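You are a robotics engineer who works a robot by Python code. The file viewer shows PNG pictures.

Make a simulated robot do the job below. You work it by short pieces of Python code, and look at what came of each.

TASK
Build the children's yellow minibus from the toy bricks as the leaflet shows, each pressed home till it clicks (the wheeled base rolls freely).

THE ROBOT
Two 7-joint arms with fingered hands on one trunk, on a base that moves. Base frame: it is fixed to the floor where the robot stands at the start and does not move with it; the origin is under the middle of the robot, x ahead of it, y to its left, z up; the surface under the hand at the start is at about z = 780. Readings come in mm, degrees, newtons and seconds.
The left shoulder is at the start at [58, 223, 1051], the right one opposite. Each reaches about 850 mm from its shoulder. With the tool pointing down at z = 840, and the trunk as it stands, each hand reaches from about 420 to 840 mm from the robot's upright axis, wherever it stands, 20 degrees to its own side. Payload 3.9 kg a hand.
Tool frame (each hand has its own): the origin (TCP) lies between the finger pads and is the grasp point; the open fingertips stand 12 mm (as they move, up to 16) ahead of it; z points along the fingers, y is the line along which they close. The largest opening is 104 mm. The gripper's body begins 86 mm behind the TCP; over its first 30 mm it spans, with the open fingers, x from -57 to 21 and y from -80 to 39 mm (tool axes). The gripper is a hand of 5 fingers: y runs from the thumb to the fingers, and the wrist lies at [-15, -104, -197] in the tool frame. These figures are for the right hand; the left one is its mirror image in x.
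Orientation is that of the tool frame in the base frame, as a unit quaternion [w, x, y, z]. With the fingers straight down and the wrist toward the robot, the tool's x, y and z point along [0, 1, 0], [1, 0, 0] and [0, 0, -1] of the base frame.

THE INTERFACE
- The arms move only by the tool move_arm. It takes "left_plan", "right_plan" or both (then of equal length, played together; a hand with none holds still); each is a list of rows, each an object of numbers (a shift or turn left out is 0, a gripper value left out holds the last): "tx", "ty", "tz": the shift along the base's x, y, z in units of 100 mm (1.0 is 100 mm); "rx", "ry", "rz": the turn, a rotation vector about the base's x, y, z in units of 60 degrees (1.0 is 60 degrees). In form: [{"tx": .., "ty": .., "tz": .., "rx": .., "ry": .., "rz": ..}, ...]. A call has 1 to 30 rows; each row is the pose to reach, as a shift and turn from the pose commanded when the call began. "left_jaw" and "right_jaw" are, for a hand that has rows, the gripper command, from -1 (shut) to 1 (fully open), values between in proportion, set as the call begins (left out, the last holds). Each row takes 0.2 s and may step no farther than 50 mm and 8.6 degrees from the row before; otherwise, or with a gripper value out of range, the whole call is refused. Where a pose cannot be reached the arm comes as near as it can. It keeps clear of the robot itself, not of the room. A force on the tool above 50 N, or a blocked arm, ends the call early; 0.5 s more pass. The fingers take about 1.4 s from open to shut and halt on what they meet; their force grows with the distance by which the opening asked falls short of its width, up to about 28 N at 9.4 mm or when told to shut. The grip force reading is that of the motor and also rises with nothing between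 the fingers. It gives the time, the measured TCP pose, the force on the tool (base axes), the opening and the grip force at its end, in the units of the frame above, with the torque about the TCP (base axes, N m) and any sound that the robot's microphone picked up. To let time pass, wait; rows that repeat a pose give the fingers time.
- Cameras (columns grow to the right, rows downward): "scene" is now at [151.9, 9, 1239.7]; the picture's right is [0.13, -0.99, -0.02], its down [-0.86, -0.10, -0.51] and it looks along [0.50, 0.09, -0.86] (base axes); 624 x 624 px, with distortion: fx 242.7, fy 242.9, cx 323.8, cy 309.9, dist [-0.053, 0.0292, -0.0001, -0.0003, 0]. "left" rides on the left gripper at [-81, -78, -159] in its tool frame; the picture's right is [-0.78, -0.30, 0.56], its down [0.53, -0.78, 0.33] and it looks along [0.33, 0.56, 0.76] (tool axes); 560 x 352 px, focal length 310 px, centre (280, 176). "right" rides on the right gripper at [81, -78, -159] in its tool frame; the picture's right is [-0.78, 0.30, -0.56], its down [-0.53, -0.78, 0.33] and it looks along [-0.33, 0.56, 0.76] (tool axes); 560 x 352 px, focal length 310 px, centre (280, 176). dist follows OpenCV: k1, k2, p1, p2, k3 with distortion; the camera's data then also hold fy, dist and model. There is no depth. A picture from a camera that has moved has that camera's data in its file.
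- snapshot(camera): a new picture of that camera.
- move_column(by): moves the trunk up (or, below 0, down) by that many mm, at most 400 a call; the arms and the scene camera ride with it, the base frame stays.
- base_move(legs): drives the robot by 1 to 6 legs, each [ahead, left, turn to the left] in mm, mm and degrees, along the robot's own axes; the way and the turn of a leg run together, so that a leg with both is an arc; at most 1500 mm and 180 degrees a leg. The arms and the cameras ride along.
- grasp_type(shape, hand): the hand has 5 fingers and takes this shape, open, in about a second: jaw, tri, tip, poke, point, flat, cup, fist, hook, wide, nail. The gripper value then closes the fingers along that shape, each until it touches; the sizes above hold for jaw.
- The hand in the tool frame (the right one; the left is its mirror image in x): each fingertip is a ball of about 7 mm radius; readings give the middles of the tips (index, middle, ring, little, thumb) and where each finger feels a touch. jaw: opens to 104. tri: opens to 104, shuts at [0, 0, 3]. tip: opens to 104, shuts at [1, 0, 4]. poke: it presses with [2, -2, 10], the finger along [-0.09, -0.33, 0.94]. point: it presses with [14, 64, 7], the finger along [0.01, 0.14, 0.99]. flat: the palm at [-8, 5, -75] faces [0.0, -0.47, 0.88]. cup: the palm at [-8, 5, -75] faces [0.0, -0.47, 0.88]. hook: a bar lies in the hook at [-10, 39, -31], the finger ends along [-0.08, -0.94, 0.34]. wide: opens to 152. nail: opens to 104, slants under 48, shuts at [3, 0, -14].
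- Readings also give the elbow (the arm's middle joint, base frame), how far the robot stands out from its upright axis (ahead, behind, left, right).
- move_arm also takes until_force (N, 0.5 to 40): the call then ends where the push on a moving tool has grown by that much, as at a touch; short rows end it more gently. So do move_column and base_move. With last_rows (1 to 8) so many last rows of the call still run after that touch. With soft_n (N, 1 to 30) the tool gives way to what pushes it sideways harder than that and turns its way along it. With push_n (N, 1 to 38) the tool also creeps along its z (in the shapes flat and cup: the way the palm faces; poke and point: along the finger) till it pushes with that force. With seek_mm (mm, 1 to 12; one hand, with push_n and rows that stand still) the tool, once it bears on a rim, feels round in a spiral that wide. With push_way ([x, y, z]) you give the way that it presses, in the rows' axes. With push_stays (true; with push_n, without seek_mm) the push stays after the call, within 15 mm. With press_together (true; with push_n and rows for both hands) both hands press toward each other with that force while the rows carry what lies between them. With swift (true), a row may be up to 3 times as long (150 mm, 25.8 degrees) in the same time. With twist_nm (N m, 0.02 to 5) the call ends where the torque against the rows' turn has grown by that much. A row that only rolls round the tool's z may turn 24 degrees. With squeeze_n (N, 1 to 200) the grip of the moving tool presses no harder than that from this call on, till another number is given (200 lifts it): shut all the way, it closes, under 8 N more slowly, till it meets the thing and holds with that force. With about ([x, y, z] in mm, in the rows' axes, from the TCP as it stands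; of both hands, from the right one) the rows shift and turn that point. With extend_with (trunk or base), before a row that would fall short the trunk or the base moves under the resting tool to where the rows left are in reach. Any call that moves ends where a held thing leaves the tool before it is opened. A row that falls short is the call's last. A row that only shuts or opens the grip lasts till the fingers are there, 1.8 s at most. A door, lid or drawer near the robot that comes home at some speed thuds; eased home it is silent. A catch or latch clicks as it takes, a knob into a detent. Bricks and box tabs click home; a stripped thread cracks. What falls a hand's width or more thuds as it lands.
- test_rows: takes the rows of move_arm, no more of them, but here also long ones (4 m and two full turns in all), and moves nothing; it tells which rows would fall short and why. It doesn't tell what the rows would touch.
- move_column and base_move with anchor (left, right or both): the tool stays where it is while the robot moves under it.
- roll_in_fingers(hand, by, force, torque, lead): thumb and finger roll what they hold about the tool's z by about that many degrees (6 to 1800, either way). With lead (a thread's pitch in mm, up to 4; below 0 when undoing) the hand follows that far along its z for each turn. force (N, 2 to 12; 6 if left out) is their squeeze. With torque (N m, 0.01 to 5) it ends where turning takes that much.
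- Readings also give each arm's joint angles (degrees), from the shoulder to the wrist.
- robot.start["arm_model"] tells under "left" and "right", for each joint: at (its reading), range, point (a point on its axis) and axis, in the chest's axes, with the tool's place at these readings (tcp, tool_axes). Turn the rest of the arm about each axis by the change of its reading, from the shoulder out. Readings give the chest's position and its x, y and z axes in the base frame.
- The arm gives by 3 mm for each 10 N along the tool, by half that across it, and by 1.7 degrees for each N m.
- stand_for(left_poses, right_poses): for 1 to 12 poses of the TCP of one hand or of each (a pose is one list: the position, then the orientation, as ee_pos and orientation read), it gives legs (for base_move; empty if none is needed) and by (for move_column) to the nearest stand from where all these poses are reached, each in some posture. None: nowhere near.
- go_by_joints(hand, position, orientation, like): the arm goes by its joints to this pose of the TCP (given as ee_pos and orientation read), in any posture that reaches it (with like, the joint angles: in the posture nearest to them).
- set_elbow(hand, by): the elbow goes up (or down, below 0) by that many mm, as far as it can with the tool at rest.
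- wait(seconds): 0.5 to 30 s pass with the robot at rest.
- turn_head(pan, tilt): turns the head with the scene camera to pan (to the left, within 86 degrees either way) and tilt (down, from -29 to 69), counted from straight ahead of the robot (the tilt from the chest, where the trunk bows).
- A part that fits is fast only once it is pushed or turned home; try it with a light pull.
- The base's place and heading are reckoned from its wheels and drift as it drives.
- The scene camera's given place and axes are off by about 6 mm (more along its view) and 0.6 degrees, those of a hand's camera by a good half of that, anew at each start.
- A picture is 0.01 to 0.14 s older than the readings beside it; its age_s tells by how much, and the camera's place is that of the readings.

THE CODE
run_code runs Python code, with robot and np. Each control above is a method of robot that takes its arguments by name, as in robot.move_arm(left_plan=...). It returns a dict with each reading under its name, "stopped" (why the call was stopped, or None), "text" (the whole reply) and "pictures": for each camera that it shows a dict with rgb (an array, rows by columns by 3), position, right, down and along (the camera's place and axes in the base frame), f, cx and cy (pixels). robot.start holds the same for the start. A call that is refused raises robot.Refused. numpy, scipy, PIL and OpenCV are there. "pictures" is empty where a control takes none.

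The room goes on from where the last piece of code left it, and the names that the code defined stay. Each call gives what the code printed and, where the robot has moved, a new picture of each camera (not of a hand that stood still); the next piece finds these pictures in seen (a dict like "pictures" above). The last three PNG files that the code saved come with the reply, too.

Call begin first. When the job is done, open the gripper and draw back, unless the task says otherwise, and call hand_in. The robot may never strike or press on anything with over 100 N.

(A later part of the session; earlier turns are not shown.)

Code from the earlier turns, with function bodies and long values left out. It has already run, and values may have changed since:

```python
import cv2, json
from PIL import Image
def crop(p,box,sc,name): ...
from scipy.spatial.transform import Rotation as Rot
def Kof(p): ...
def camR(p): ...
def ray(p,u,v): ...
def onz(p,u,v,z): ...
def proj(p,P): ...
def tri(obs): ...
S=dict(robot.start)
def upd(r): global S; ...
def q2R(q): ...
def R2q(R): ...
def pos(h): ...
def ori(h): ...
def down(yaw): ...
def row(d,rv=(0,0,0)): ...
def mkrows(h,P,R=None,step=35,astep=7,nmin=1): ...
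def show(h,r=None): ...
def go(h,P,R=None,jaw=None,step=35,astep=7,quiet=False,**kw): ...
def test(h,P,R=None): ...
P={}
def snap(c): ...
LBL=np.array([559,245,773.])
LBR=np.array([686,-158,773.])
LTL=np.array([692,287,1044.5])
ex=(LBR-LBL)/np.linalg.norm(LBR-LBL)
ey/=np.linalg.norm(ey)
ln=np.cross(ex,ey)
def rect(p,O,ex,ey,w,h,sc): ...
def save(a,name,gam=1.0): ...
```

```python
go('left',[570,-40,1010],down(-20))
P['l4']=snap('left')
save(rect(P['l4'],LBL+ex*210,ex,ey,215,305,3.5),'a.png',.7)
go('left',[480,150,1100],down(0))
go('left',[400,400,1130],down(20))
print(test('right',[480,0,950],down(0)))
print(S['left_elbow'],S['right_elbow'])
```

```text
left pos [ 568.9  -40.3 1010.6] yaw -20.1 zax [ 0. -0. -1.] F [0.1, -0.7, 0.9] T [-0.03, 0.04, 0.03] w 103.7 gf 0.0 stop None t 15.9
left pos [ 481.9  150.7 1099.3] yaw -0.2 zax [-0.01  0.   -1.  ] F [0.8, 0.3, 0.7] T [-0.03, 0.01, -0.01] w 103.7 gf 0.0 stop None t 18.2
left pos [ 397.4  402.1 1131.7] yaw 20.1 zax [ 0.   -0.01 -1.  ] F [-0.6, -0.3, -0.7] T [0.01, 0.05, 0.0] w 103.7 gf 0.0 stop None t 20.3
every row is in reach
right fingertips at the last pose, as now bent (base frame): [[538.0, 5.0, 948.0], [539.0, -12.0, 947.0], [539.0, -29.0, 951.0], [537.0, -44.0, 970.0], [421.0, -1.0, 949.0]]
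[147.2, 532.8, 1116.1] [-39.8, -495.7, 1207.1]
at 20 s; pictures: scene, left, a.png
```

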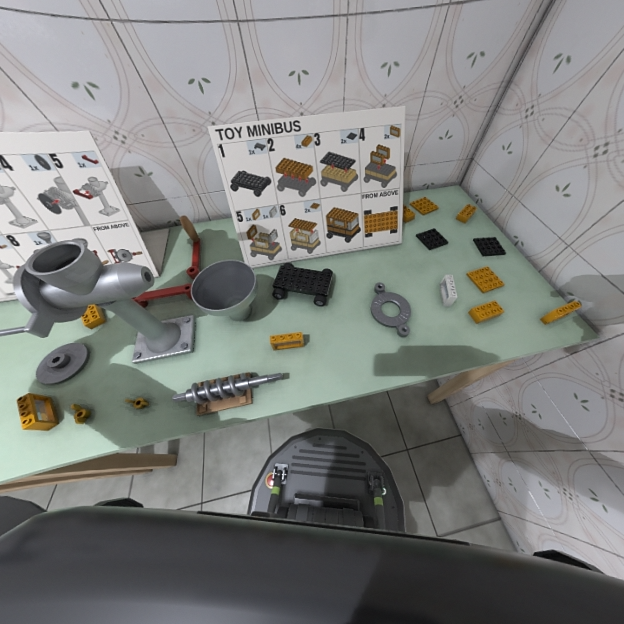

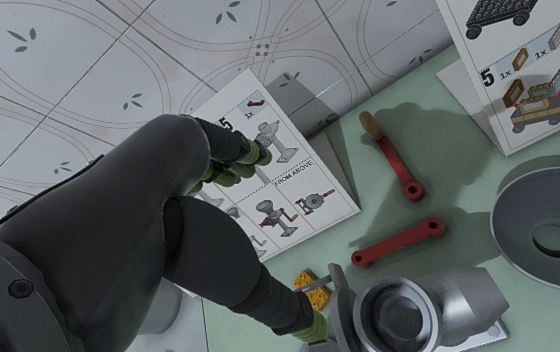

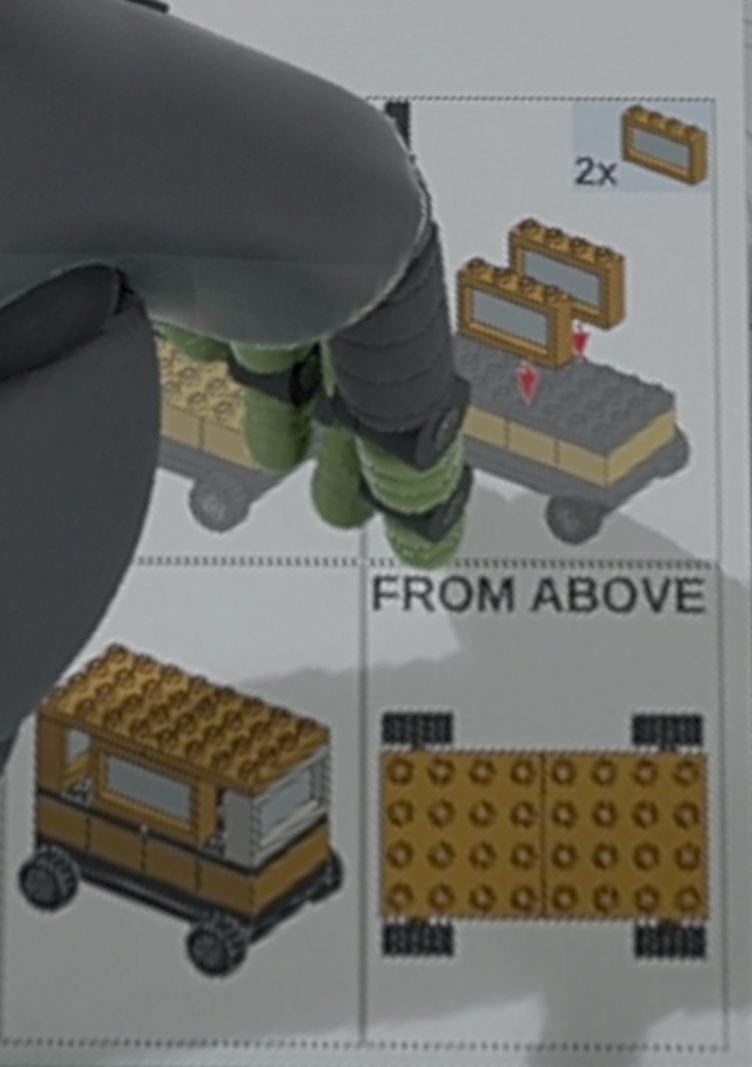

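```python
def cap(h):
    r=robot.snapshot(camera=h); p=r['pictures'][h]
    if h!='scene':
        p['tp']=pos(h).copy(); p['tR']=ori(h)
    return p
def wall(p): return float((np.array(p[:2])-[419,-547])@np.array([-0.286,0.958]))
r=upd(robot.grasp_type(shape='tri',hand='right')); print(S['right_fingertips'])
go('right',[500,-330,950],down(10)); print(S['right_elbow'],wall(S['right_elbow']))
go('right',[540,-380,880],down(17)); print(S['right_elbow'],wall(S['right_elbow']))
C=[cap('right')]
print(robot.snapshot(camera='right').keys())
crop(C[0],(0,0,560,352),2.5,'a.png')
```

```text
[[9.7, 58.2, 3.1], [-9.2, 58.4, 4.5], [-26.1, -6.9, -52.0], [-37.3, -8.4, -56.9], [-0.4, -58.7, 2.3]]
right pos [ 500.8 -331.5  951.4] yaw 10.3 zax [ 0. -0. -1.] F [1.2, -0.2, 0.3] T [-0.02, 0.0, -0.03] w 102.1 gf 0.0 stop None t 23.6
[136.1, -487.7, 1227.5] 137.7188
right pos [ 540.9 -380.3  878.2] yaw 16.7 zax [-0.  0. -1.] F [-0.3, -0.8, -0.6] T [-0.02, 0.0, 0.02] w 102.1 gf 0.1 stop None t 24.6
[169.3, -505.7, 1173.0] 110.9796
dict_keys(['stopped', 'text', 'taken', 'pictures'])
at 25 s; pictures: scene, right, a.png
```

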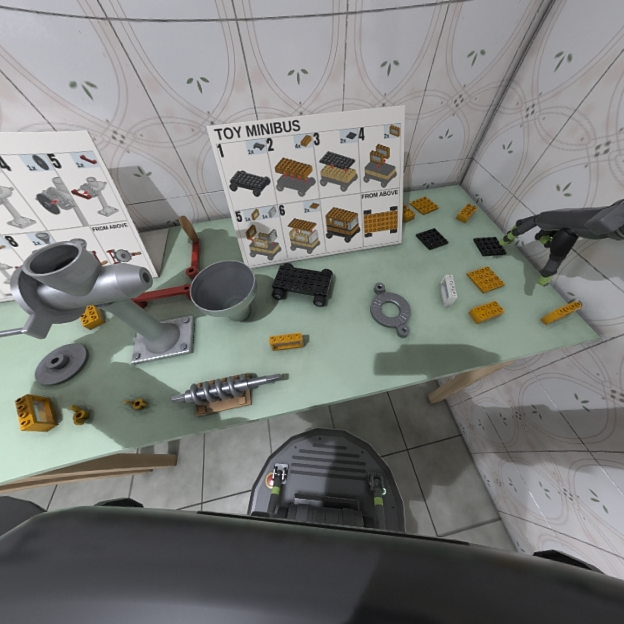

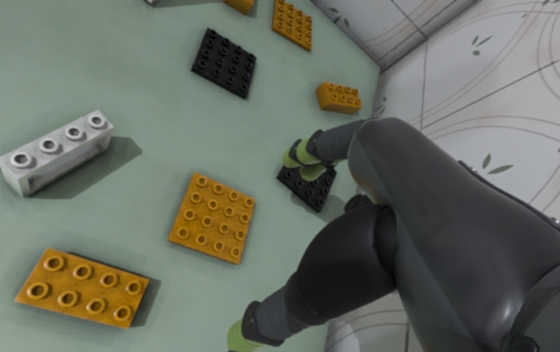

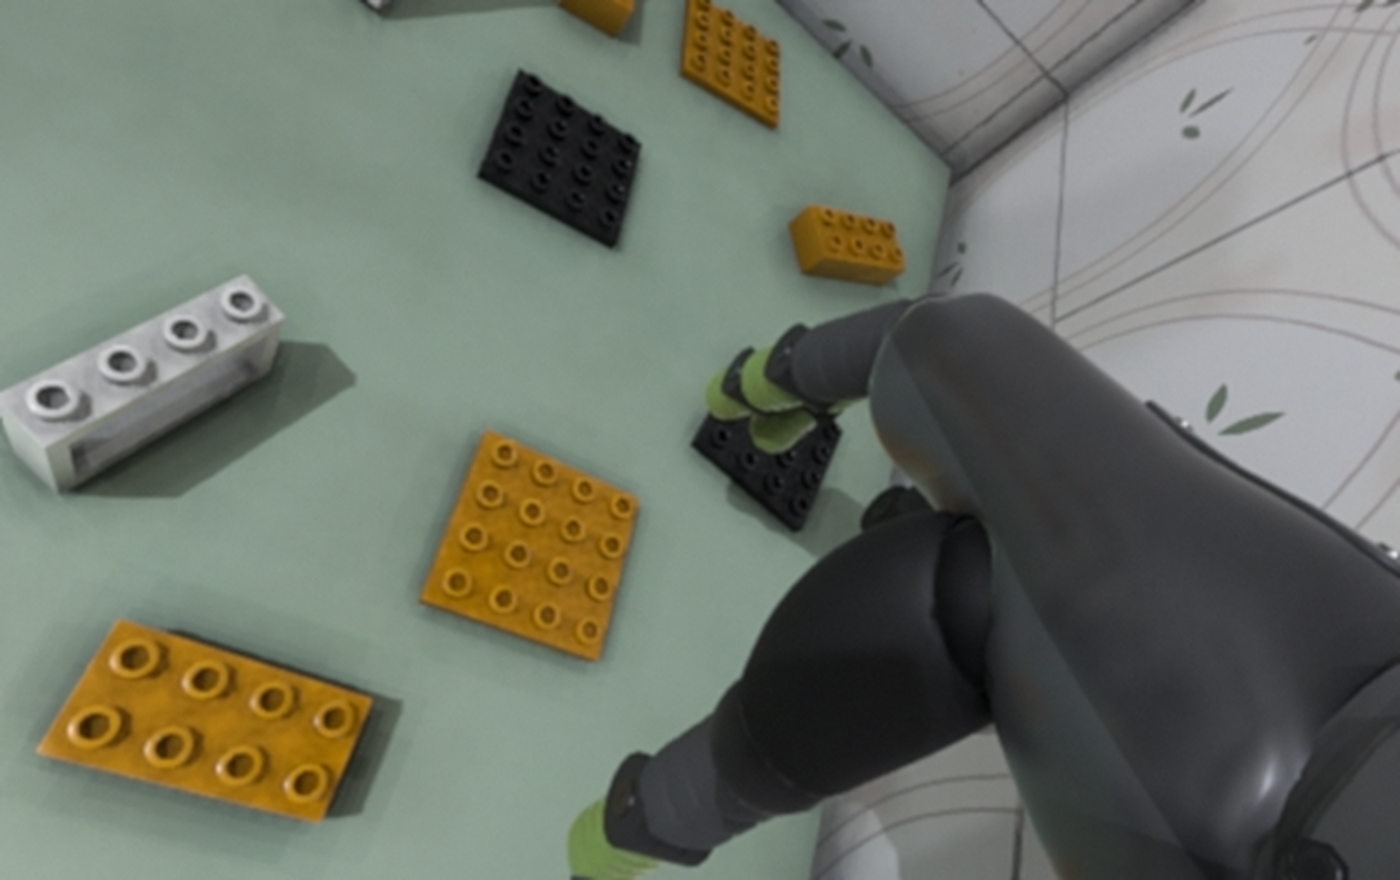

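```python
def chk(): print('  elbow',S['right_elbow'],'wall %.0f'%wall(S['right_elbow']))
go('right',[540,-360,870],down(-10)); chk(); C.append(cap('right'))
go('right',[520,-340,860],down(-40)); chk(); C.append(cap('right'))
go('right',[480,-340,940],down(-10)); chk(); C.append(cap('right'))
go('right',[470,-300,870],down(0)); chk(); C.append(cap('right'))
go('right',[560,-310,880],down(30)); chk(); C.append(cap('right'))
im=np.vstack([np.hstack([C[i]['rgb'],C[i+1]['rgb']]) for i in (0,2,4)])
save(im,'a.png')
```

```text
right pos [ 539.1 -358.3  871.1] yaw -10.0 zax [ 0.01 -0.   -1.  ] F [-0.6, 0.3, 0.3] T [-0.03, 0.03, 0.0] w 102.1 gf 0.1 stop None t 26.6
  elbow [198.9, -457.6, 1232.7] wall 149
right pos [ 519.1 -339.9  860. ] yaw -40.2 zax [-0. -0. -1.] F [0.7, 0.0, 0.3] T [-0.01, 0.04, 0.0] w 102.1 gf 0.1 stop None t 28.0
  elbow [230.5, -452.7, 1214.8] wall 144
right pos [ 480.  -340.6  940.9] yaw -9.8 zax [-0.    0.01 -1.  ] F [-0.4, 0.3, 0.9] T [-0.01, 0.02, 0.02] w 102.1 gf 0.1 stop None t 30.0
  elbow [127.9, -507.4, 1196.9] wall 121
right pos [ 468.9 -299.4  870.1] yaw 0.2 zax [ 0.   -0.01 -1.  ] F [-0.2, 0.9, 0.5] T [-0.02, -0.03, 0.06] w 102.1 gf 0.0 stop None t 31.2
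  elbow [161.8, -505.0, 1186.4] wall 114
right pos [ 561.6 -310.   879.2] yaw 30.1 zax [-0.01  0.   -1.  ] F [-0.4, -0.4, -1.1] T [0.02, 0.03, 0.0] w 102.1 gf 0.0 stop None t 32.7
  elbow [211.9, -489.1, 1162.1] wall 115
at 33 s; pictures: scene, right, a.png
```

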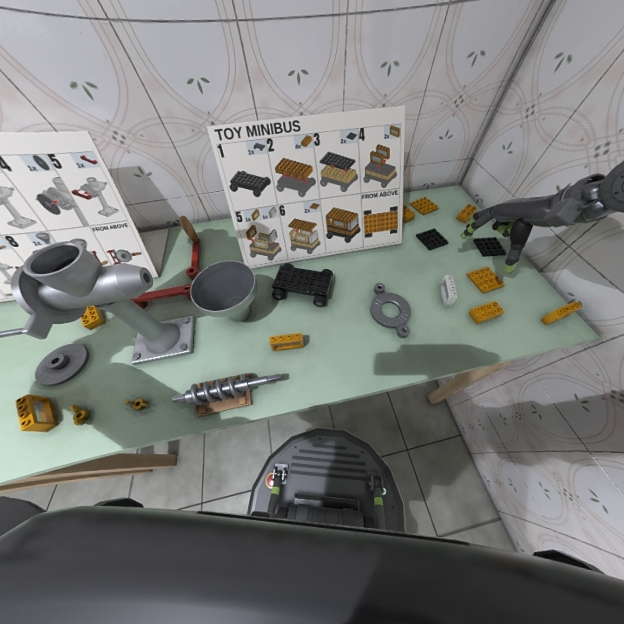

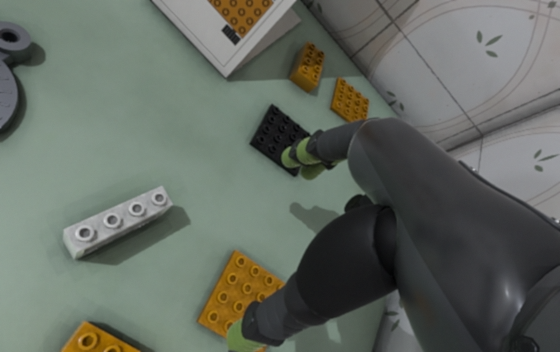

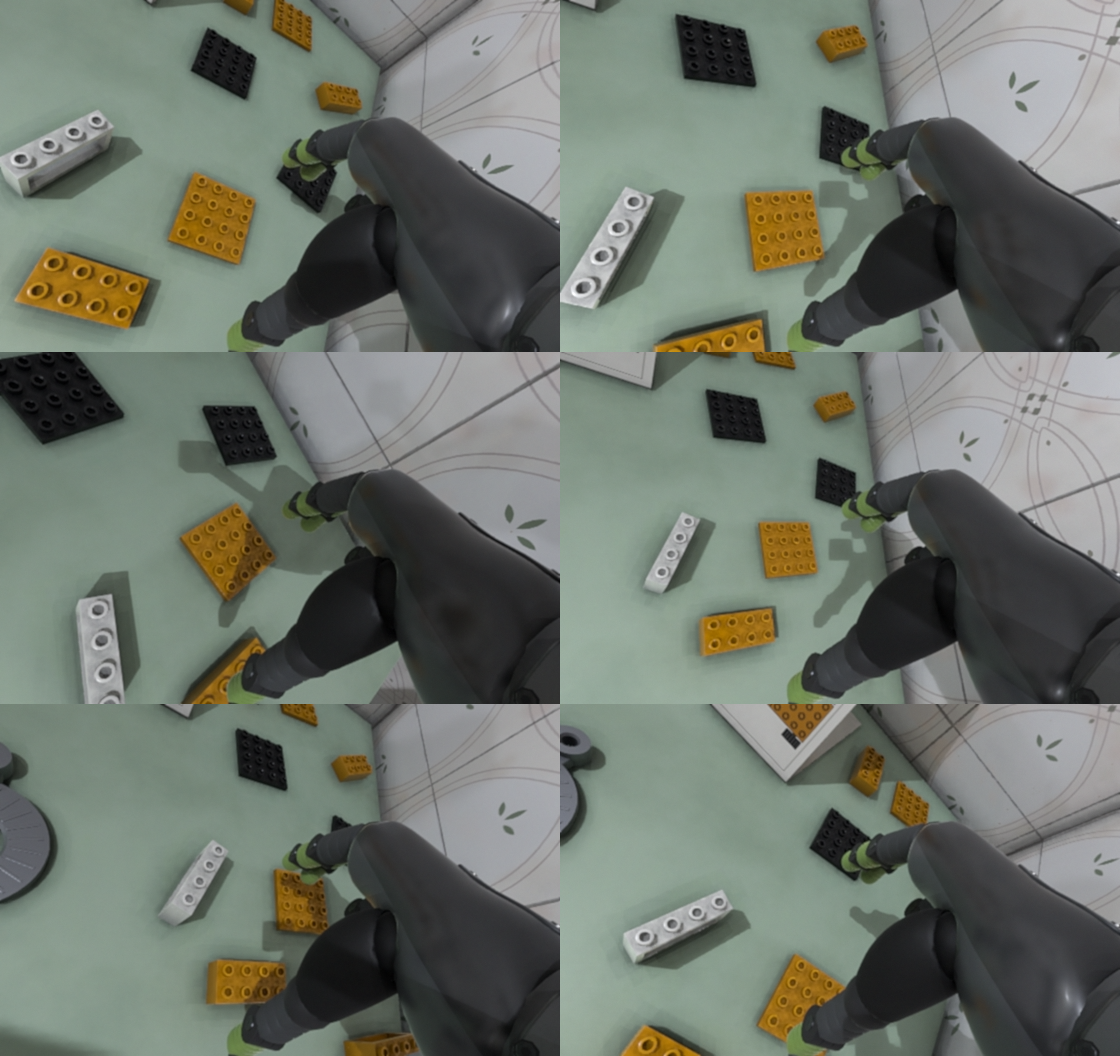

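```python
from scipy.optimize import least_squares
from scipy import ndimage as ndi
import time
G=dict(hs=4.5,ro=4.7,ri=2.9,pitch=16.0)
def part(nx,ny,H): return dict(nx=nx,ny=ny,H=H)
BR=part(4,2,19.2); PL=part(4,4,6.4); WI=part(4,1,38.4); BASE=part(8,4,9.6)
def studs(m,z=None):
    p=G['pitch']; z=G['hs'] if z is None else z
    return np.array([[(i-(m['nx']-1)/2)*p,(j-(m['ny']-1)/2)*p,z] for i in range(m['nx']) for j in range(m['ny'])])
def corners(m):
    a,b=m['nx']*G['pitch']/2-.1,m['ny']*G['pitch']/2-.1
    return np.array([[sx*a,sy*b,z] for z in (0,-m['H']) for sx,sy in ((1,1),(-1,1),(-1,-1),(1,-1))])
def T(x,y,z,yaw): return (np.array([x,y,z],float),Rot.from_euler('z',yaw,degrees=True))
def tf(t,Pn): return t[1].apply(Pn)+t[0]
def mul(a,b): return (a[0]+a[1].apply(b[0]),a[1]*b[1])
def inv(a): return (-a[1].inv().apply(a[0]),a[1].inv())
def yawof(t):
    M=t[1].as_matrix(); return np.degrees(np.arctan2(M[1,0],M[0,0]))
def st(t): return 'p=%s yaw=%.2f up=%s'%(t[0],yawof(t),np.degrees(t[1].as_matrix()[:2,2]))
NF=14
def render(m,t,p,D,shape,ss,g=None):
    g=g or G; pt=g['pitch'];hs,ro,ri=g['hs'],g['ro'],g['ri']
    M=t[1].as_matrix(); o=((p['position']-t[0])@M).astype('f4'); d=(D@M.astype('f4'))
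    sx=d[:,0]/d[:,2]; sy=d[:,1]/d[:,2]
    x0=o[0]-o[2]*sx; y0=o[1]-o[2]*sy; x1=x0+hs*sx; y1=y0+hs*sy
    a,b=m['nx']*pt/2-.1,m['ny']*pt/2-.1; H=g.get('H',m['H'])
    lab=np.zeros(len(d),'i1'); c=np.zeros(len(d),'f4'); s_=np.zeros(len(d),'f4')
    if abs(o[0])>a:
        tt=(np.sign(o[0])*a-o[0])/d[:,0]; yy=o[1]+tt*d[:,1]; zz=o[2]+tt*d[:,2]
        lab[(abs(yy)<b)&(zz<0)&(zz>-H)]=2
    if abs(o[1])>b:
        tt=(np.sign(o[1])*b-o[1])/d[:,1]; xx=o[0]+tt*d[:,0]; zz=o[2]+tt*d[:,2]
        lab[(abs(xx)<a)&(zz<0)&(zz>-H)]=3
    lab[(abs(x0)<a)&(abs(y0)<b)]=1
    vx=x0-x1; vy=y0-y1; A=vx*vx+vy*vy+1e-9
    for (X,Y) in ((x0,y0),(x1,y1)):
        cx=(np.clip(np.round(X/pt+(m['nx']-1)/2),0,m['nx']-1)-(m['nx']-1)/2)*pt
        cy=(np.clip(np.round(Y/pt+(m['ny']-1)/2),0,m['ny']-1)-(m['ny']-1)/2)*pt
        px=x1-cx; py=y1-cy; r2=px*px+py*py; B=px*vx+py*vy
        disc=B*B-A*(r2-ro*ro); u=(-B-np.sqrt(np.maximum(disc,0)))/A
        k=(r2>=ro*ro)&(disc>0)&(u>=0)&(u<=1)
        lab[k]=5; c[k]=((px+u*vx)/ro)[k]; s_[k]=((py+u*vy)/ro)[k]
        lab[(r2<ro*ro)&(r2>=ri*ri)]=4
        k=r2<ri*ri; u=(-B+np.sqrt(np.maximum(B*B-A*(r2-ri*ri),0)))/A
        lab[k&(u>1)]=7; k&=u<=1; lab[k]=6; c[k]=((px+u*vx)/ri)[k]; s_[k]=((py+u*vy)/ri)[k]
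    h,w=shape
    F=[(lab==i).astype('f4') for i in range(8)]
    F+= [F[5]*c,F[5]*s_,F[6]*c,F[6]*s_]
    return np.stack([cv2.resize(f.reshape(h*ss,w*ss),(w,h),interpolation=cv2.INTER_AREA) for f in F],-1)
def roi(m,t,p,pad=4,ss=3):
    uv=proj(p,tf(t,np.vstack([corners(m),studs(m)])))
    Hh,Ww=p['rgb'].shape[:2]
    u0,v0=np.clip(np.floor(uv.min(0)-pad),0,[Ww-1,Hh-1]).astype(int); u1,v1=np.clip(np.ceil(uv.max(0)+pad),1,[Ww,Hh]).astype(int)
    us=u0+(np.arange((u1-u0)*ss)+.5)/ss-.5; vs=v0+(np.arange((v1-v0)*ss)+.5)/ss-.5
    U,V=np.meshgrid(us,vs); K,dd=Kof(p)
    if np.any(dd): xy=cv2.undistortPoints(np.stack([U,V],-1).reshape(-1,1,2),K,dd)[:,0]
    else: xy=np.stack([(U.ravel()-K[0,2])/K[0,0],(V.ravel()-K[1,2])/K[1,1]],-1)
    D=(np.c_[xy,np.ones(len(xy))]@camR(p).T).astype('f4')
    return (u0,v0,u1,v1),D
def pert(t,x):
    return (t[0]+x[:3],Rot.from_rotvec(x[3:6],degrees=True)*t[1])
class View:
    def __init__(s,m,t,p,blur,mask=None,ss=3,hp=4.,edge=2):
        s.m,s.p,s.ss,s.blur,s.hp=m,p,ss,blur,hp
        s.box,s.D=roi(m,t,p,pad=6,ss=ss); u0,v0,u1,v1=s.box; s.shape=(v1-v0,u1-u0)
        I=np.sqrt(p['rgb'][v0:v1,u0:u1].astype('f4')/255)
        F=render(m,t,p,s.D,s.shape,ss)
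        s.mask=ndi.binary_dilation(F[...,0]<.5,iterations=edge) if edge>0 else ndi.binary_erosion(F[...,0]<.5,iterations=-edge)
        if mask is not None: s.mask&=mask[v0:v1,u0:u1]
        s.mf=s.mask.astype('f4'); s.den=cv2.GaussianBlur(s.mf,(0,0),hp)+1e-6
        s.I=s.filt(cv2.GaussianBlur(I,(0,0),blur) if blur>0 else I); s.w=np.ones(len(s.I))
    def filt(s,A):
        lo=np.stack([cv2.GaussianBlur(A[...,i]*s.mf,(0,0),s.hp)/s.den for i in range(A.shape[-1])],-1)
        return (A-lo)[s.mask]
    def res(s,t,g=None,rew=False):
        F=render(s.m,t,s.p,s.D,s.shape,s.ss,g)
        sg=np.hypot(s.blur,0.75)
        F=s.filt(np.stack([cv2.GaussianBlur(F[...,i],(0,0),sg) for i in range(F.shape[-1])],-1)).astype('f8')
        for it in range(2 if rew else 1):
            Fw=F*s.w[:,None]; co=np.linalg.solve(Fw.T@Fw+1e-3*np.eye(F.shape[1]),Fw.T@(s.I*s.w[:,None]))
            r=s.I-F@co
            if rew:
                e=np.linalg.norm(r,axis=1); sc=2*np.median(e)+1e-4; s.w=1/np.sqrt(1+(e/sc)**2); s.sc=sc
                s.q=1-np.sum((r*s.w[:,None])**2)/np.sum((s.I*s.w[:,None])**2)
        return (r*s.w[:,None]).ravel()/s.sc
def fit(m,t,ps,dof=(0,1,5),masks=None,blurs=(2,1,0,0),iters=3,edge=2,verbose=True):
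    if isinstance(ps,dict): ps=[ps]
    masks=masks or [p.get('mask') for p in ps]
    for b in blurs:
        Vs=[View(m,t,p,b,mk,ss=2 if b>0 else 3,hp=4+2*b,edge=edge) for p,mk in zip(ps,masks)]
        Vs=[v for v in Vs if v.mask.sum()>100]
        for it in range(iters):
            r0=np.concatenate([v.res(t,rew=True) for v in Vs]); J=[]
            for k in dof:
                x=np.zeros(6); x[k]=h=(.3 if k<3 else .6)*(1+b/2)
                J.append((np.concatenate([v.res(pert(t,x)) for v in Vs])-np.concatenate([v.res(pert(t,-x)) for v in Vs]))/(2*h))
            J=np.array(J).T; dx=-np.linalg.solve(J.T@J+1e-3*np.eye(len(dof)),J.T@r0)
            x=np.zeros(6); x[list(dof)]=dx
            best=None
            for a in (0.5,1,2):
                c=sum(np.sum(v.res(pert(t,x*a))**2) for v in Vs)
                if best is None or c<best[0]: best=(c,a)
            if best[0]<r0@r0: t=pert(t,x*best[1])
            else: break
            if np.abs(x*best[1]).max()<.03: break
    if verbose: print('fit',st(t),'q',['%.2f'%v.q for v in Vs])
    return t
def overlay(p,items,name=None,sc=5,pad=25,gam=.7,box=None):
    uv=np.vstack([proj(p,tf(t,corners(m))) for m,t in items]); Hh,Ww=p['rgb'].shape[:2]
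    if box is None:
        u0,v0=np.clip(uv.min(0)-pad,0,[Ww-2,Hh-2]).astype(int); u1,v1=np.clip(uv.max(0)+pad,2,[Ww,Hh]).astype(int)
    else: u0,v0,u1,v1=box
    im=cv2.resize(p['rgb'][v0:v1,u0:u1],None,fx=sc,fy=sc,interpolation=cv2.INTER_CUBIC)
    im=np.ascontiguousarray((255*(im/255.)**gam).astype('u1'))
    f=lambda Pn:np.round(((proj(p,Pn)-[u0,v0]+.5)*sc-.5)*16).astype('i4')
    cols=[(255,0,0),(0,80,255),(255,0,255),(0,255,255)]
    an=np.linspace(0,2*np.pi,25); circ=np.c_[np.cos(an),np.sin(an),0*an]
    for n,(m,t) in enumerate(items):
        col=cols[n%4]; c=f(tf(t,corners(m)))
        cv2.polylines(im,[c[:4]],True,col,1,cv2.LINE_AA,4)
        o=tf(inv(t),p['position']); cn=corners(m)
        for i in range(4):
            j=(i+1)%4; mid=(cn[i]+cn[j])/2; nn=mid/np.linalg.norm(mid)
            if (o-mid)@nn>0: cv2.polylines(im,[c[[i,i+4,j+4,j]]],False,col,1,cv2.LINE_AA,4)
        for s0 in studs(m): cv2.polylines(im,[f(tf(t,s0+circ*G['ro']))],True,col,1,cv2.LINE_AA,4)
    if name: save(im,name)
    return im
def tile(ims,name,cols=3):
    h=max(i.shape[0] for i in ims); w=max(i.shape[1] for i in ims); rows=(len(ims)+cols-1)//cols
    o=np.zeros((h*rows,w*min(cols,len(ims)),3),'u1')
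    for k,i in enumerate(ims): o[k//cols*h:k//cols*h+i.shape[0],k%cols*w:k%cols*w+i.shape[1]]=i
    save(o,name)
def pnp(m,p,idx,uv,Rg=None):
    obj=studs(m)[idx]; 
    z=800
    W=np.array([onz(p,u,v,z) for u,v in uv]); d=W[-1]-W[0]; e=obj[-1]-obj[0]
    t0=T(*W.mean(0),np.degrees(np.arctan2(d[1],d[0])-np.arctan2(e[1],e[0])))
    r=least_squares(lambda x:(proj(p,tf(pert(t0,np.r_[x[:3],0,0,x[3]]),obj))-uv).ravel(),np.zeros(4))
    return pert(t0,np.r_[r.x[:3],0,0,r.x[3]]),np.abs(r.fun).max()
f=lambda L:np.array(L)/2.5-.5
tp,e=pnp(PL,C[0],[0,3,12,15],f([(589,630),(456,581),(623,506),(505,453)])); print(st(tp),e)
tb,e=pnp(BR,C[0],[0,1,6,7],f([(96,726),(135,657),(306,782),(334,718)])); print(st(tb),e)
tw,e=pnp(WI,C[0],[0,1,2,3],f([(55,399),(122,363),(186,330),(242,301)])); print(st(tw),e)
t0=time.time()
tp=fit(PL,tp,C[0],dof=(0,1,2,5)); tb=fit(BR,tb,C[0],dof=(0,1,2,5)); tw=fit(WI,tw,C[0],dof=(0,1,2,5)); print(time.time()-t0)
overlay(C[0],[(PL,tp),(BR,tb),(WI,tw)],'a.png',sc=5,pad=8)
```

```text
p=[ 562.47 -358.15  788.6 ] yaw=24.29 up=[0. 0.] 0.25981664866878873
p=[ 461.56 -329.01  799.26] yaw=-66.86 up=[ 0. -0.] 0.29766220502644813
p=[ 508.25 -249.86  820.61] yaw=-1.03 up=[ 0. -0.] 0.5764494205224509
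fit p=[ 562.72 -358.42  788.06] yaw=24.71 up=[0. 0.] q ['0.85']
fit p=[ 461.49 -329.04  798.36] yaw=-66.74 up=[ 0. -0.] q ['0.72']
fit p=[ 508.37 -249.59  820.1 ] yaw=-1.69 up=[ 0. -0.] q ['0.84']
3.404951572418213
at 33 s; pictures: a.png
```

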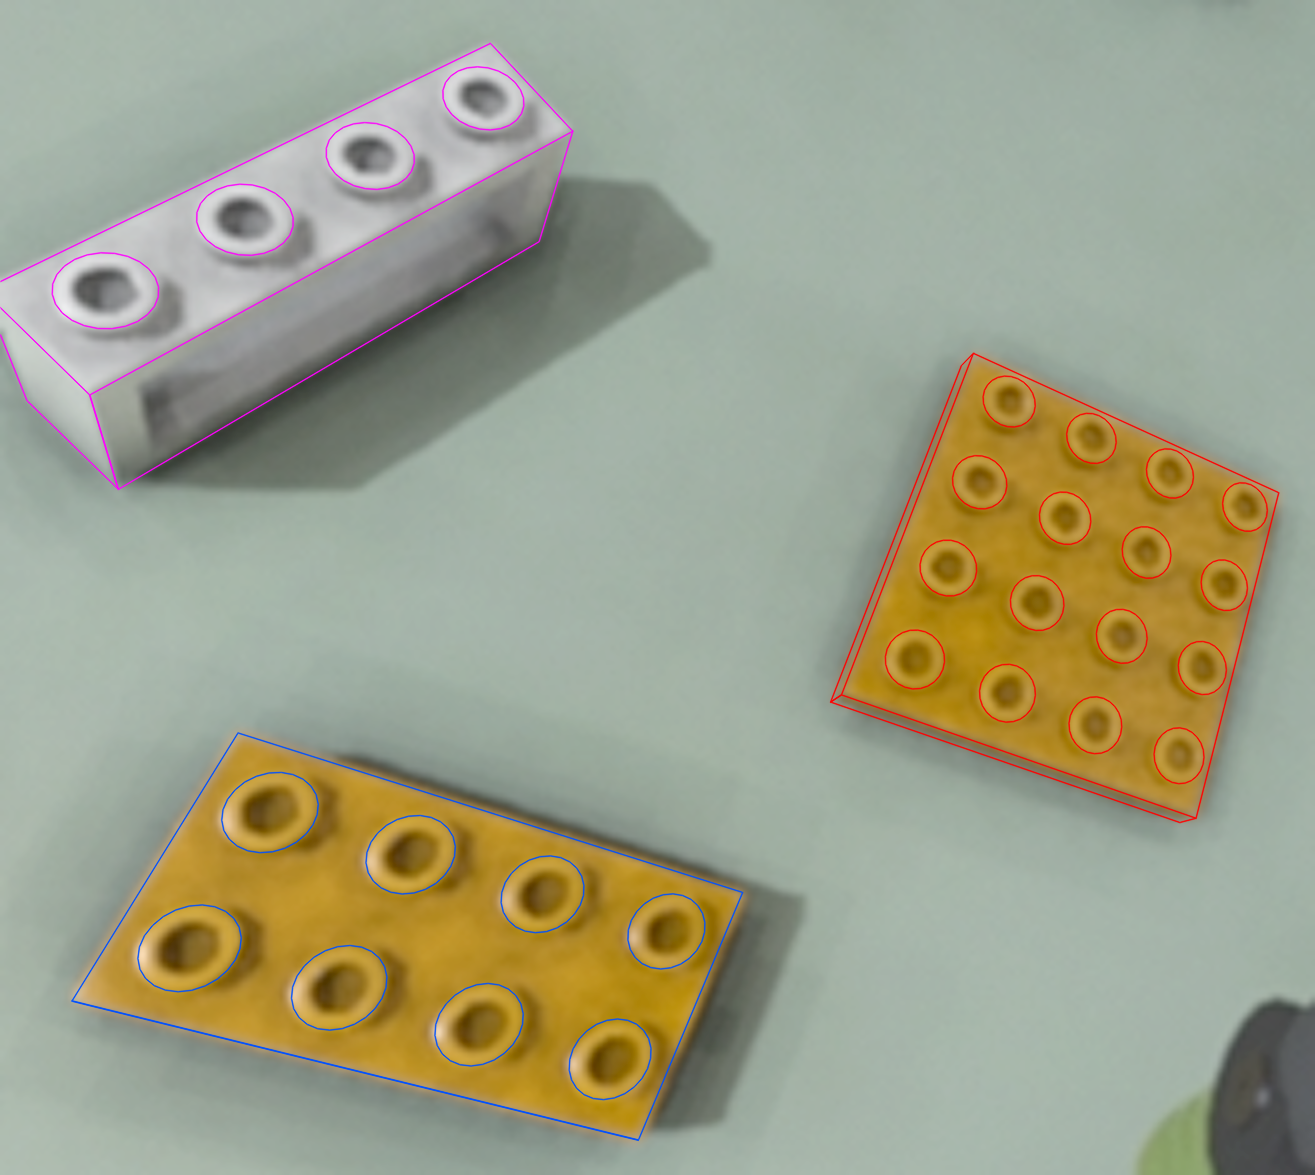

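```python
def polymask(polys,shape=(352,560)):
    m=np.ones(shape,'u1')
    for q in polys: cv2.fillPoly(m,[np.array(q,'i4')],0)
    return m>0
OPEN_R=[[(277,160),(296,132),(364,112),(402,112),(560,225),(560,352),(222,352),(222,322),(246,297),(284,279),(305,235),(340,205),(345,190),(338,172),(310,186)]]
MO=polymask(OPEN_R)
for p in C: p['mask']=MO
obs=[]
use={0:'pbw',1:'pw',2:'pw',3:'pbw',4:'pbw',5:'pw'}
M={'p':(PL,tp),'b':(BR,tb),'w':(WI,tw)}
ims=[]
for i,p in enumerate(C):
    its=[]
    for k in use[i]:
        m,t=M[k]
        t2=fit(m,t,p,dof=(0,1,2,5),blurs=(3,2,1,0,0)); obs.append((i,k,t2)); its.append((m,t2))
    ims.append(overlay(p,its,sc=2,box=(0,100,360,352)))
tile(ims,'a.png',2)
```

```text
fit p=[ 562.81 -358.45  787.86] yaw=24.69 up=[0. 0.] q ['0.85']
fit p=[ 461.49 -329.06  797.88] yaw=-66.74 up=[ 0. -0.] q ['0.73']
fit p=[ 508.33 -249.62  820.2 ] yaw=-1.70 up=[ 0. -0.] q ['0.85']
fit p=[ 562.28 -357.24  786.64] yaw=24.82 up=[0. 0.] q ['0.85']
fit p=[ 508.14 -249.58  820.25] yaw=-1.59 up=[ 0. -0.] q ['0.60']
fit p=[ 561.96 -358.27  787.29] yaw=24.59 up=[0. 0.] q ['0.80']
fit p=[ 507.9  -248.87  820.16] yaw=-1.98 up=[ 0. -0.] q ['0.88']
fit p=[ 562.36 -358.39  785.8 ] yaw=24.62 up=[0. 0.] q ['0.90']
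fit p=[ 461.31 -329.7   796.23] yaw=-66.67 up=[ 0. -0.] q ['0.74']
fit p=[ 507.85 -249.22  822.29] yaw=-1.66 up=[ 0. -0.] q ['0.86']
fit p=[ 563.7  -356.53  785.53] yaw=24.74 up=[0. 0.] q ['0.77']
fit p=[ 462.01 -328.14  796.65] yaw=-66.63 up=[ 0. -0.] q ['0.78']
fit p=[ 506.93 -246.88  820.38] yaw=-1.62 up=[ 0. -0.] q ['0.87']
fit p=[ 562.43 -358.07  785.72] yaw=24.57 up=[0. 0.] q ['0.88']
fit p=[ 507.59 -249.29  819.25] yaw=-1.64 up=[ 0. -0.] q ['0.82']
at 33 s; pictures: a.png
```

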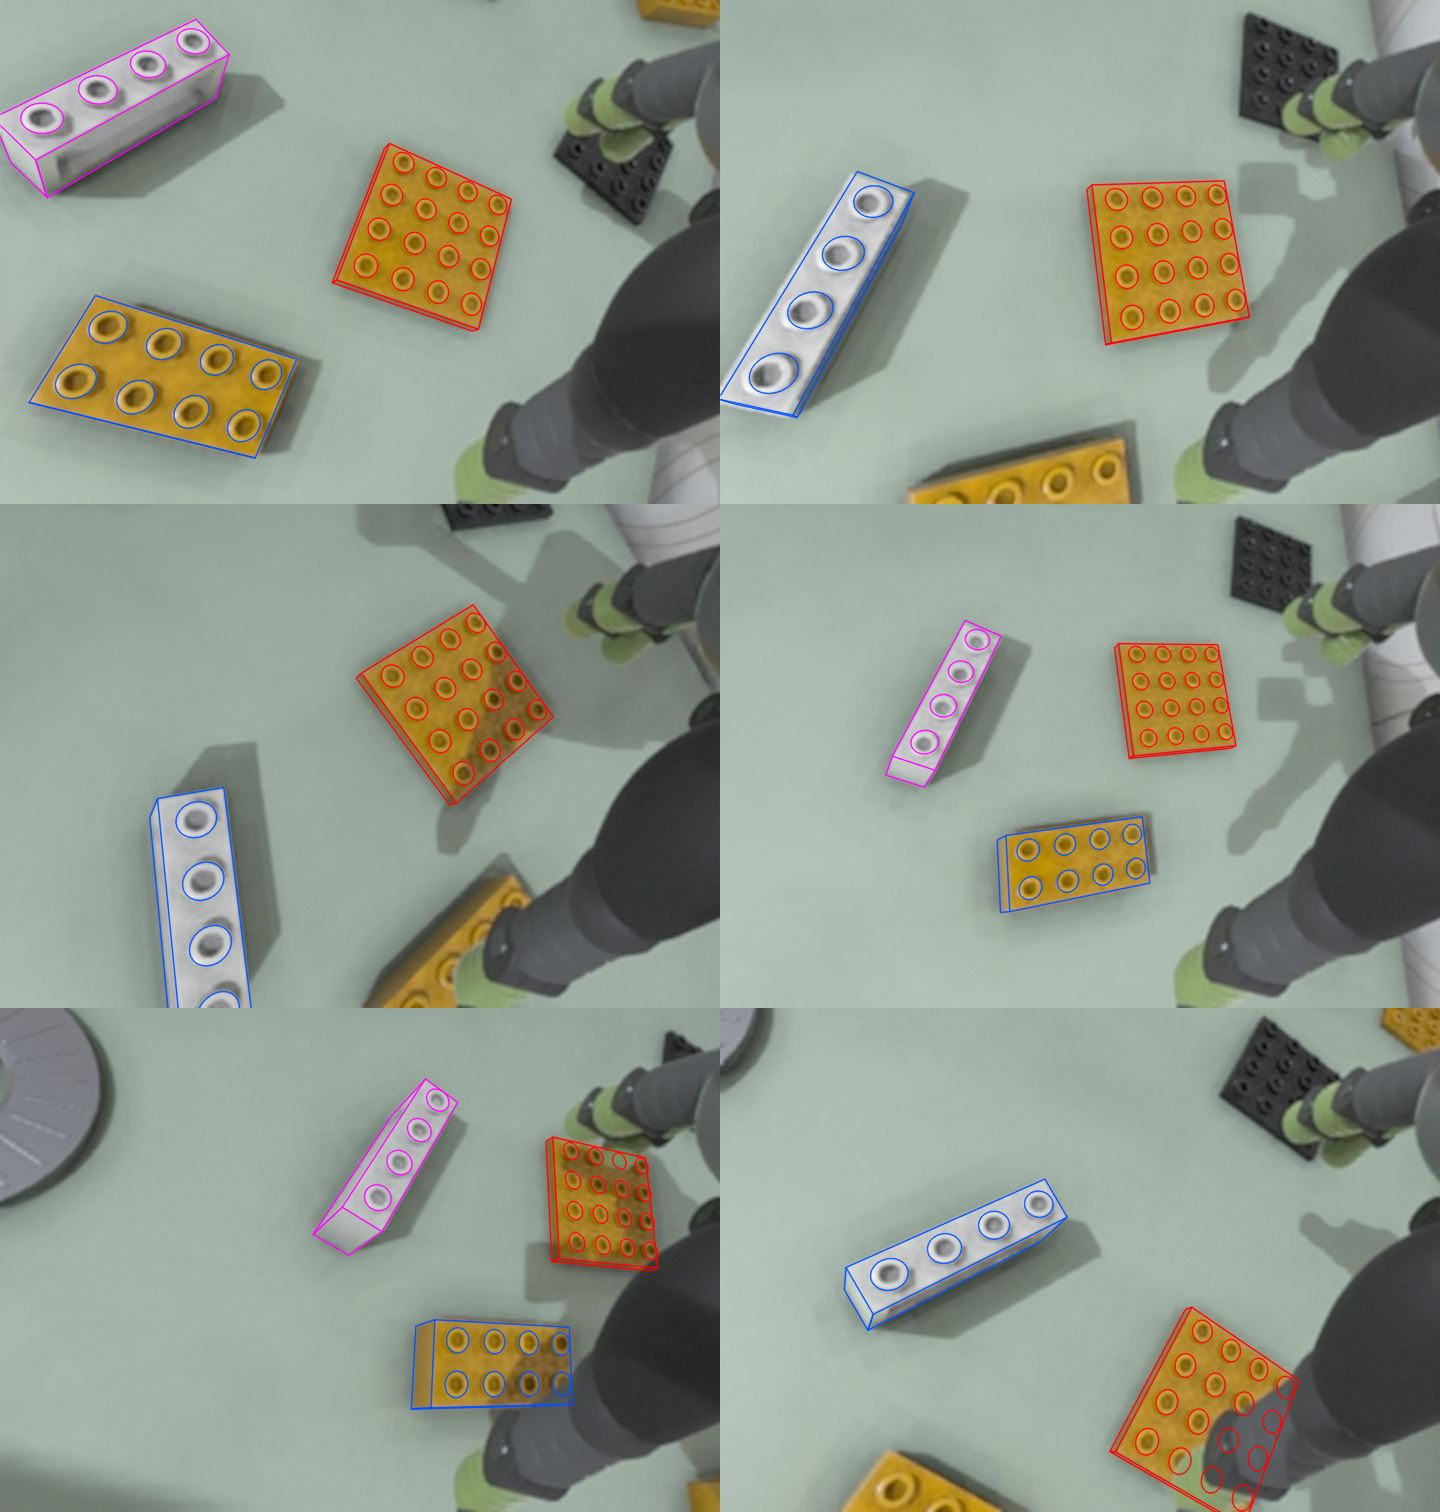

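```python
def corr(p,x):
    R=camR(p); q=dict(p)
    q['position']=p['position']+R@x[:3]
    R2=R@Rot.from_rotvec(x[3:6],degrees=True).as_matrix()
    q['right'],q['down'],q['along']=R2.T
    return q
meas=[(i,k,proj(C[i],tf(t2,studs(M[k][0])))) for i,k,t2 in obs]
def bres(x,prior=True):
    out=[]
    for i,k,uv in meas:
        j='pbw'.index(k); m,t=M[k]; y=x[7+4*j:11+4*j]
        s_=studs(m)*[1+x[6]/100,1+x[6]/100,1]
        e=(proj(corr(C[i],x[:6]),tf(pert(t,np.r_[y[:3],0,0,y[3]]),s_))-uv)/np.sqrt(len(uv))*2
        out.append(e.ravel())
    out.append(x[:3]/2.0*.4); out.append(x[3:6]/.25*.4)
    return np.concatenate(out)
r=least_squares(bres,np.zeros(19)); print(r.x[:7],np.sqrt(np.mean(r.fun**2)),np.sqrt(np.mean(bres(np.zeros(19))**2)))
cov=np.linalg.inv(r.jac.T@r.jac)*.4**2; print(np.sqrt(np.diag(cov))[:7])
for j,k in enumerate('pbw'):
    y=r.x[7+4*j:11+4*j]; print(k,st(pert(M[k][1],np.r_[y[:3],0,0,y[3]])))
n=0
for i,k,uv in meas:
    e=r.fun[n:n+uv.size].reshape(-1,2)*np.sqrt(len(uv))/2; n+=uv.size; print(i,k,e.mean(0),e.std(0))
XC={'right':r.x[:6].copy(),'left':np.zeros(6)}
for i,k,t2 in obs:
    if i in (0,2,4):
        m=M[k][0]; v=View(m,t2,C[i],0,MO); v.res(t2,rew=True); out={}
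        for key,vals in dict(hs=[3,3.5,4,4.5,5],ro=[4.2,4.45,4.7,4.95,5.2],ri=[2.3,2.6,2.9,3.2,3.5],H=m['H']+np.array([-2,-1,0,1,2,3])).items():
            cs=[np.sum(v.res(t2,g={**G,key:x})**2) for x in vals]; out[key]=float(vals[int(np.argmin(cs))])
        print(i,k,out)
```

```text
[-0.8  -0.42  0.56 -0.39 -0.12  0.2   1.25] 0.4678349968514405 0.7915044293159861
[1.12 0.71 1.47 0.07 0.07 0.07 0.22]
p p=[ 562.2  -358.48  782.56] yaw=24.37 up=[0. 0.]
b p=[ 460.59 -328.49  794.07] yaw=-67.04 up=[ 0. -0.]
w p=[ 508.16 -248.21  815.49] yaw=-2.11 up=[ 0. -0.]
0 p [-1.17  0.54] [0.08 0.05]
0 b [0.04 0.04] [0.01 0.02]
0 w [-0.75  0.91] [0.01 0.06]
1 p [0.89 0.16] [0.06 0.02]
1 w [-0.63  0.24] [0.06 0.17]
2 p [-0.76 -0.18] [0.05 0.06]
2 w [ 0.11 -0.74] [0.1  0.35]
3 p [ 0.17 -0.6 ] [0.11 0.11]
3 b [-0.29 -0.74] [0.21 0.08]
3 w [-0.75  0.6 ] [0.03 0.08]
4 p [0.76 1.15] [0.12 0.16]
4 b [0.11 0.62] [0.17 0.09]
4 w [1.31 0.67] [0.03 0.08]
5 p [ 0.32 -0.96] [0.08 0.05]
5 w [ 0.88 -1.37] [0.08 0.14]
0 p {'hs': 4.5, 'ro': 4.7, 'ri': 2.9, 'H': 6.4}
0 b {'hs': 4.5, 'ro': 4.7, 'ri': 2.9, 'H': 21.2}
0 w {'hs': 4.5, 'ro': 4.7, 'ri': 2.9, 'H': 36.4}
2 p {'hs': 4.5, 'ro': 4.7, 'ri': 2.9, 'H': 5.4}
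2 w {'hs': 3.0, 'ro': 4.45, 'ri': 2.9, 'H': 36.4}
4 p {'hs': 4.5, 'ro': 4.7, 'ri': 2.6, 'H': 5.4}
4 b {'hs': 4.5, 'ro': 4.7, 'ri': 2.9, 'H': 18.2}
4 w {'hs': 4.5, 'ro': 4.7, 'ri': 2.9, 'H': 37.4}
at 33 s; pictures: none, as the robot has not moved
```

```python
def cap(h):
    r=robot.snapshot(camera=h); p=r['pictures'][h]
    if h!='scene':
        p=corr(p,XC[h]); p['tp']=pos(h).copy(); p['tR']=ori(h)
    return p
go('right',[480,-200,930],down(0)); chk()
go('right',[480,20,890],down(0)); chk()
B=[cap('right')]
crop(B[0],(0,0,560,352),2.5,'a.png')
go('right',[490,-40,870],down(20)); chk()
B.append(cap('right'))
crop(B[1],(0,0,560,352),2.5,'b.png')
```

```text
right pos [ 479.9 -200.3  929.4] yaw -0.2 zax [ 0.01 -0.01 -1.  ] F [-0.5, 0.2, 0.2] T [0.01, -0.05, -0.01] w 102.1 gf 0.1 stop None t 34.2
  elbow [209.9, -442.5, 1240.2] wall 160
right pos [477.9 -69.4 907.3] yaw -0.2 zax [ 0.  0. -1.] F [-0.4, -0.2, 0.7] T [-0.03, 0.04, -0.02] w 102.1 gf 0.1 stop None t 35.8
  elbow [335.6, -385.6, 1120.6] wall 178
right pos [491.8 -42.8 869.5] yaw 20.0 zax [-0.01  0.   -1.  ] F [-0.3, 0.1, 1.1] T [0.01, -0.02, 0.0] w 102.1 gf 0.1 stop None t 37.0
  elbow [336.2, -387.3, 1114.2] wall 177
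at 37 s; pictures: scene, right, a.png, b.png
```

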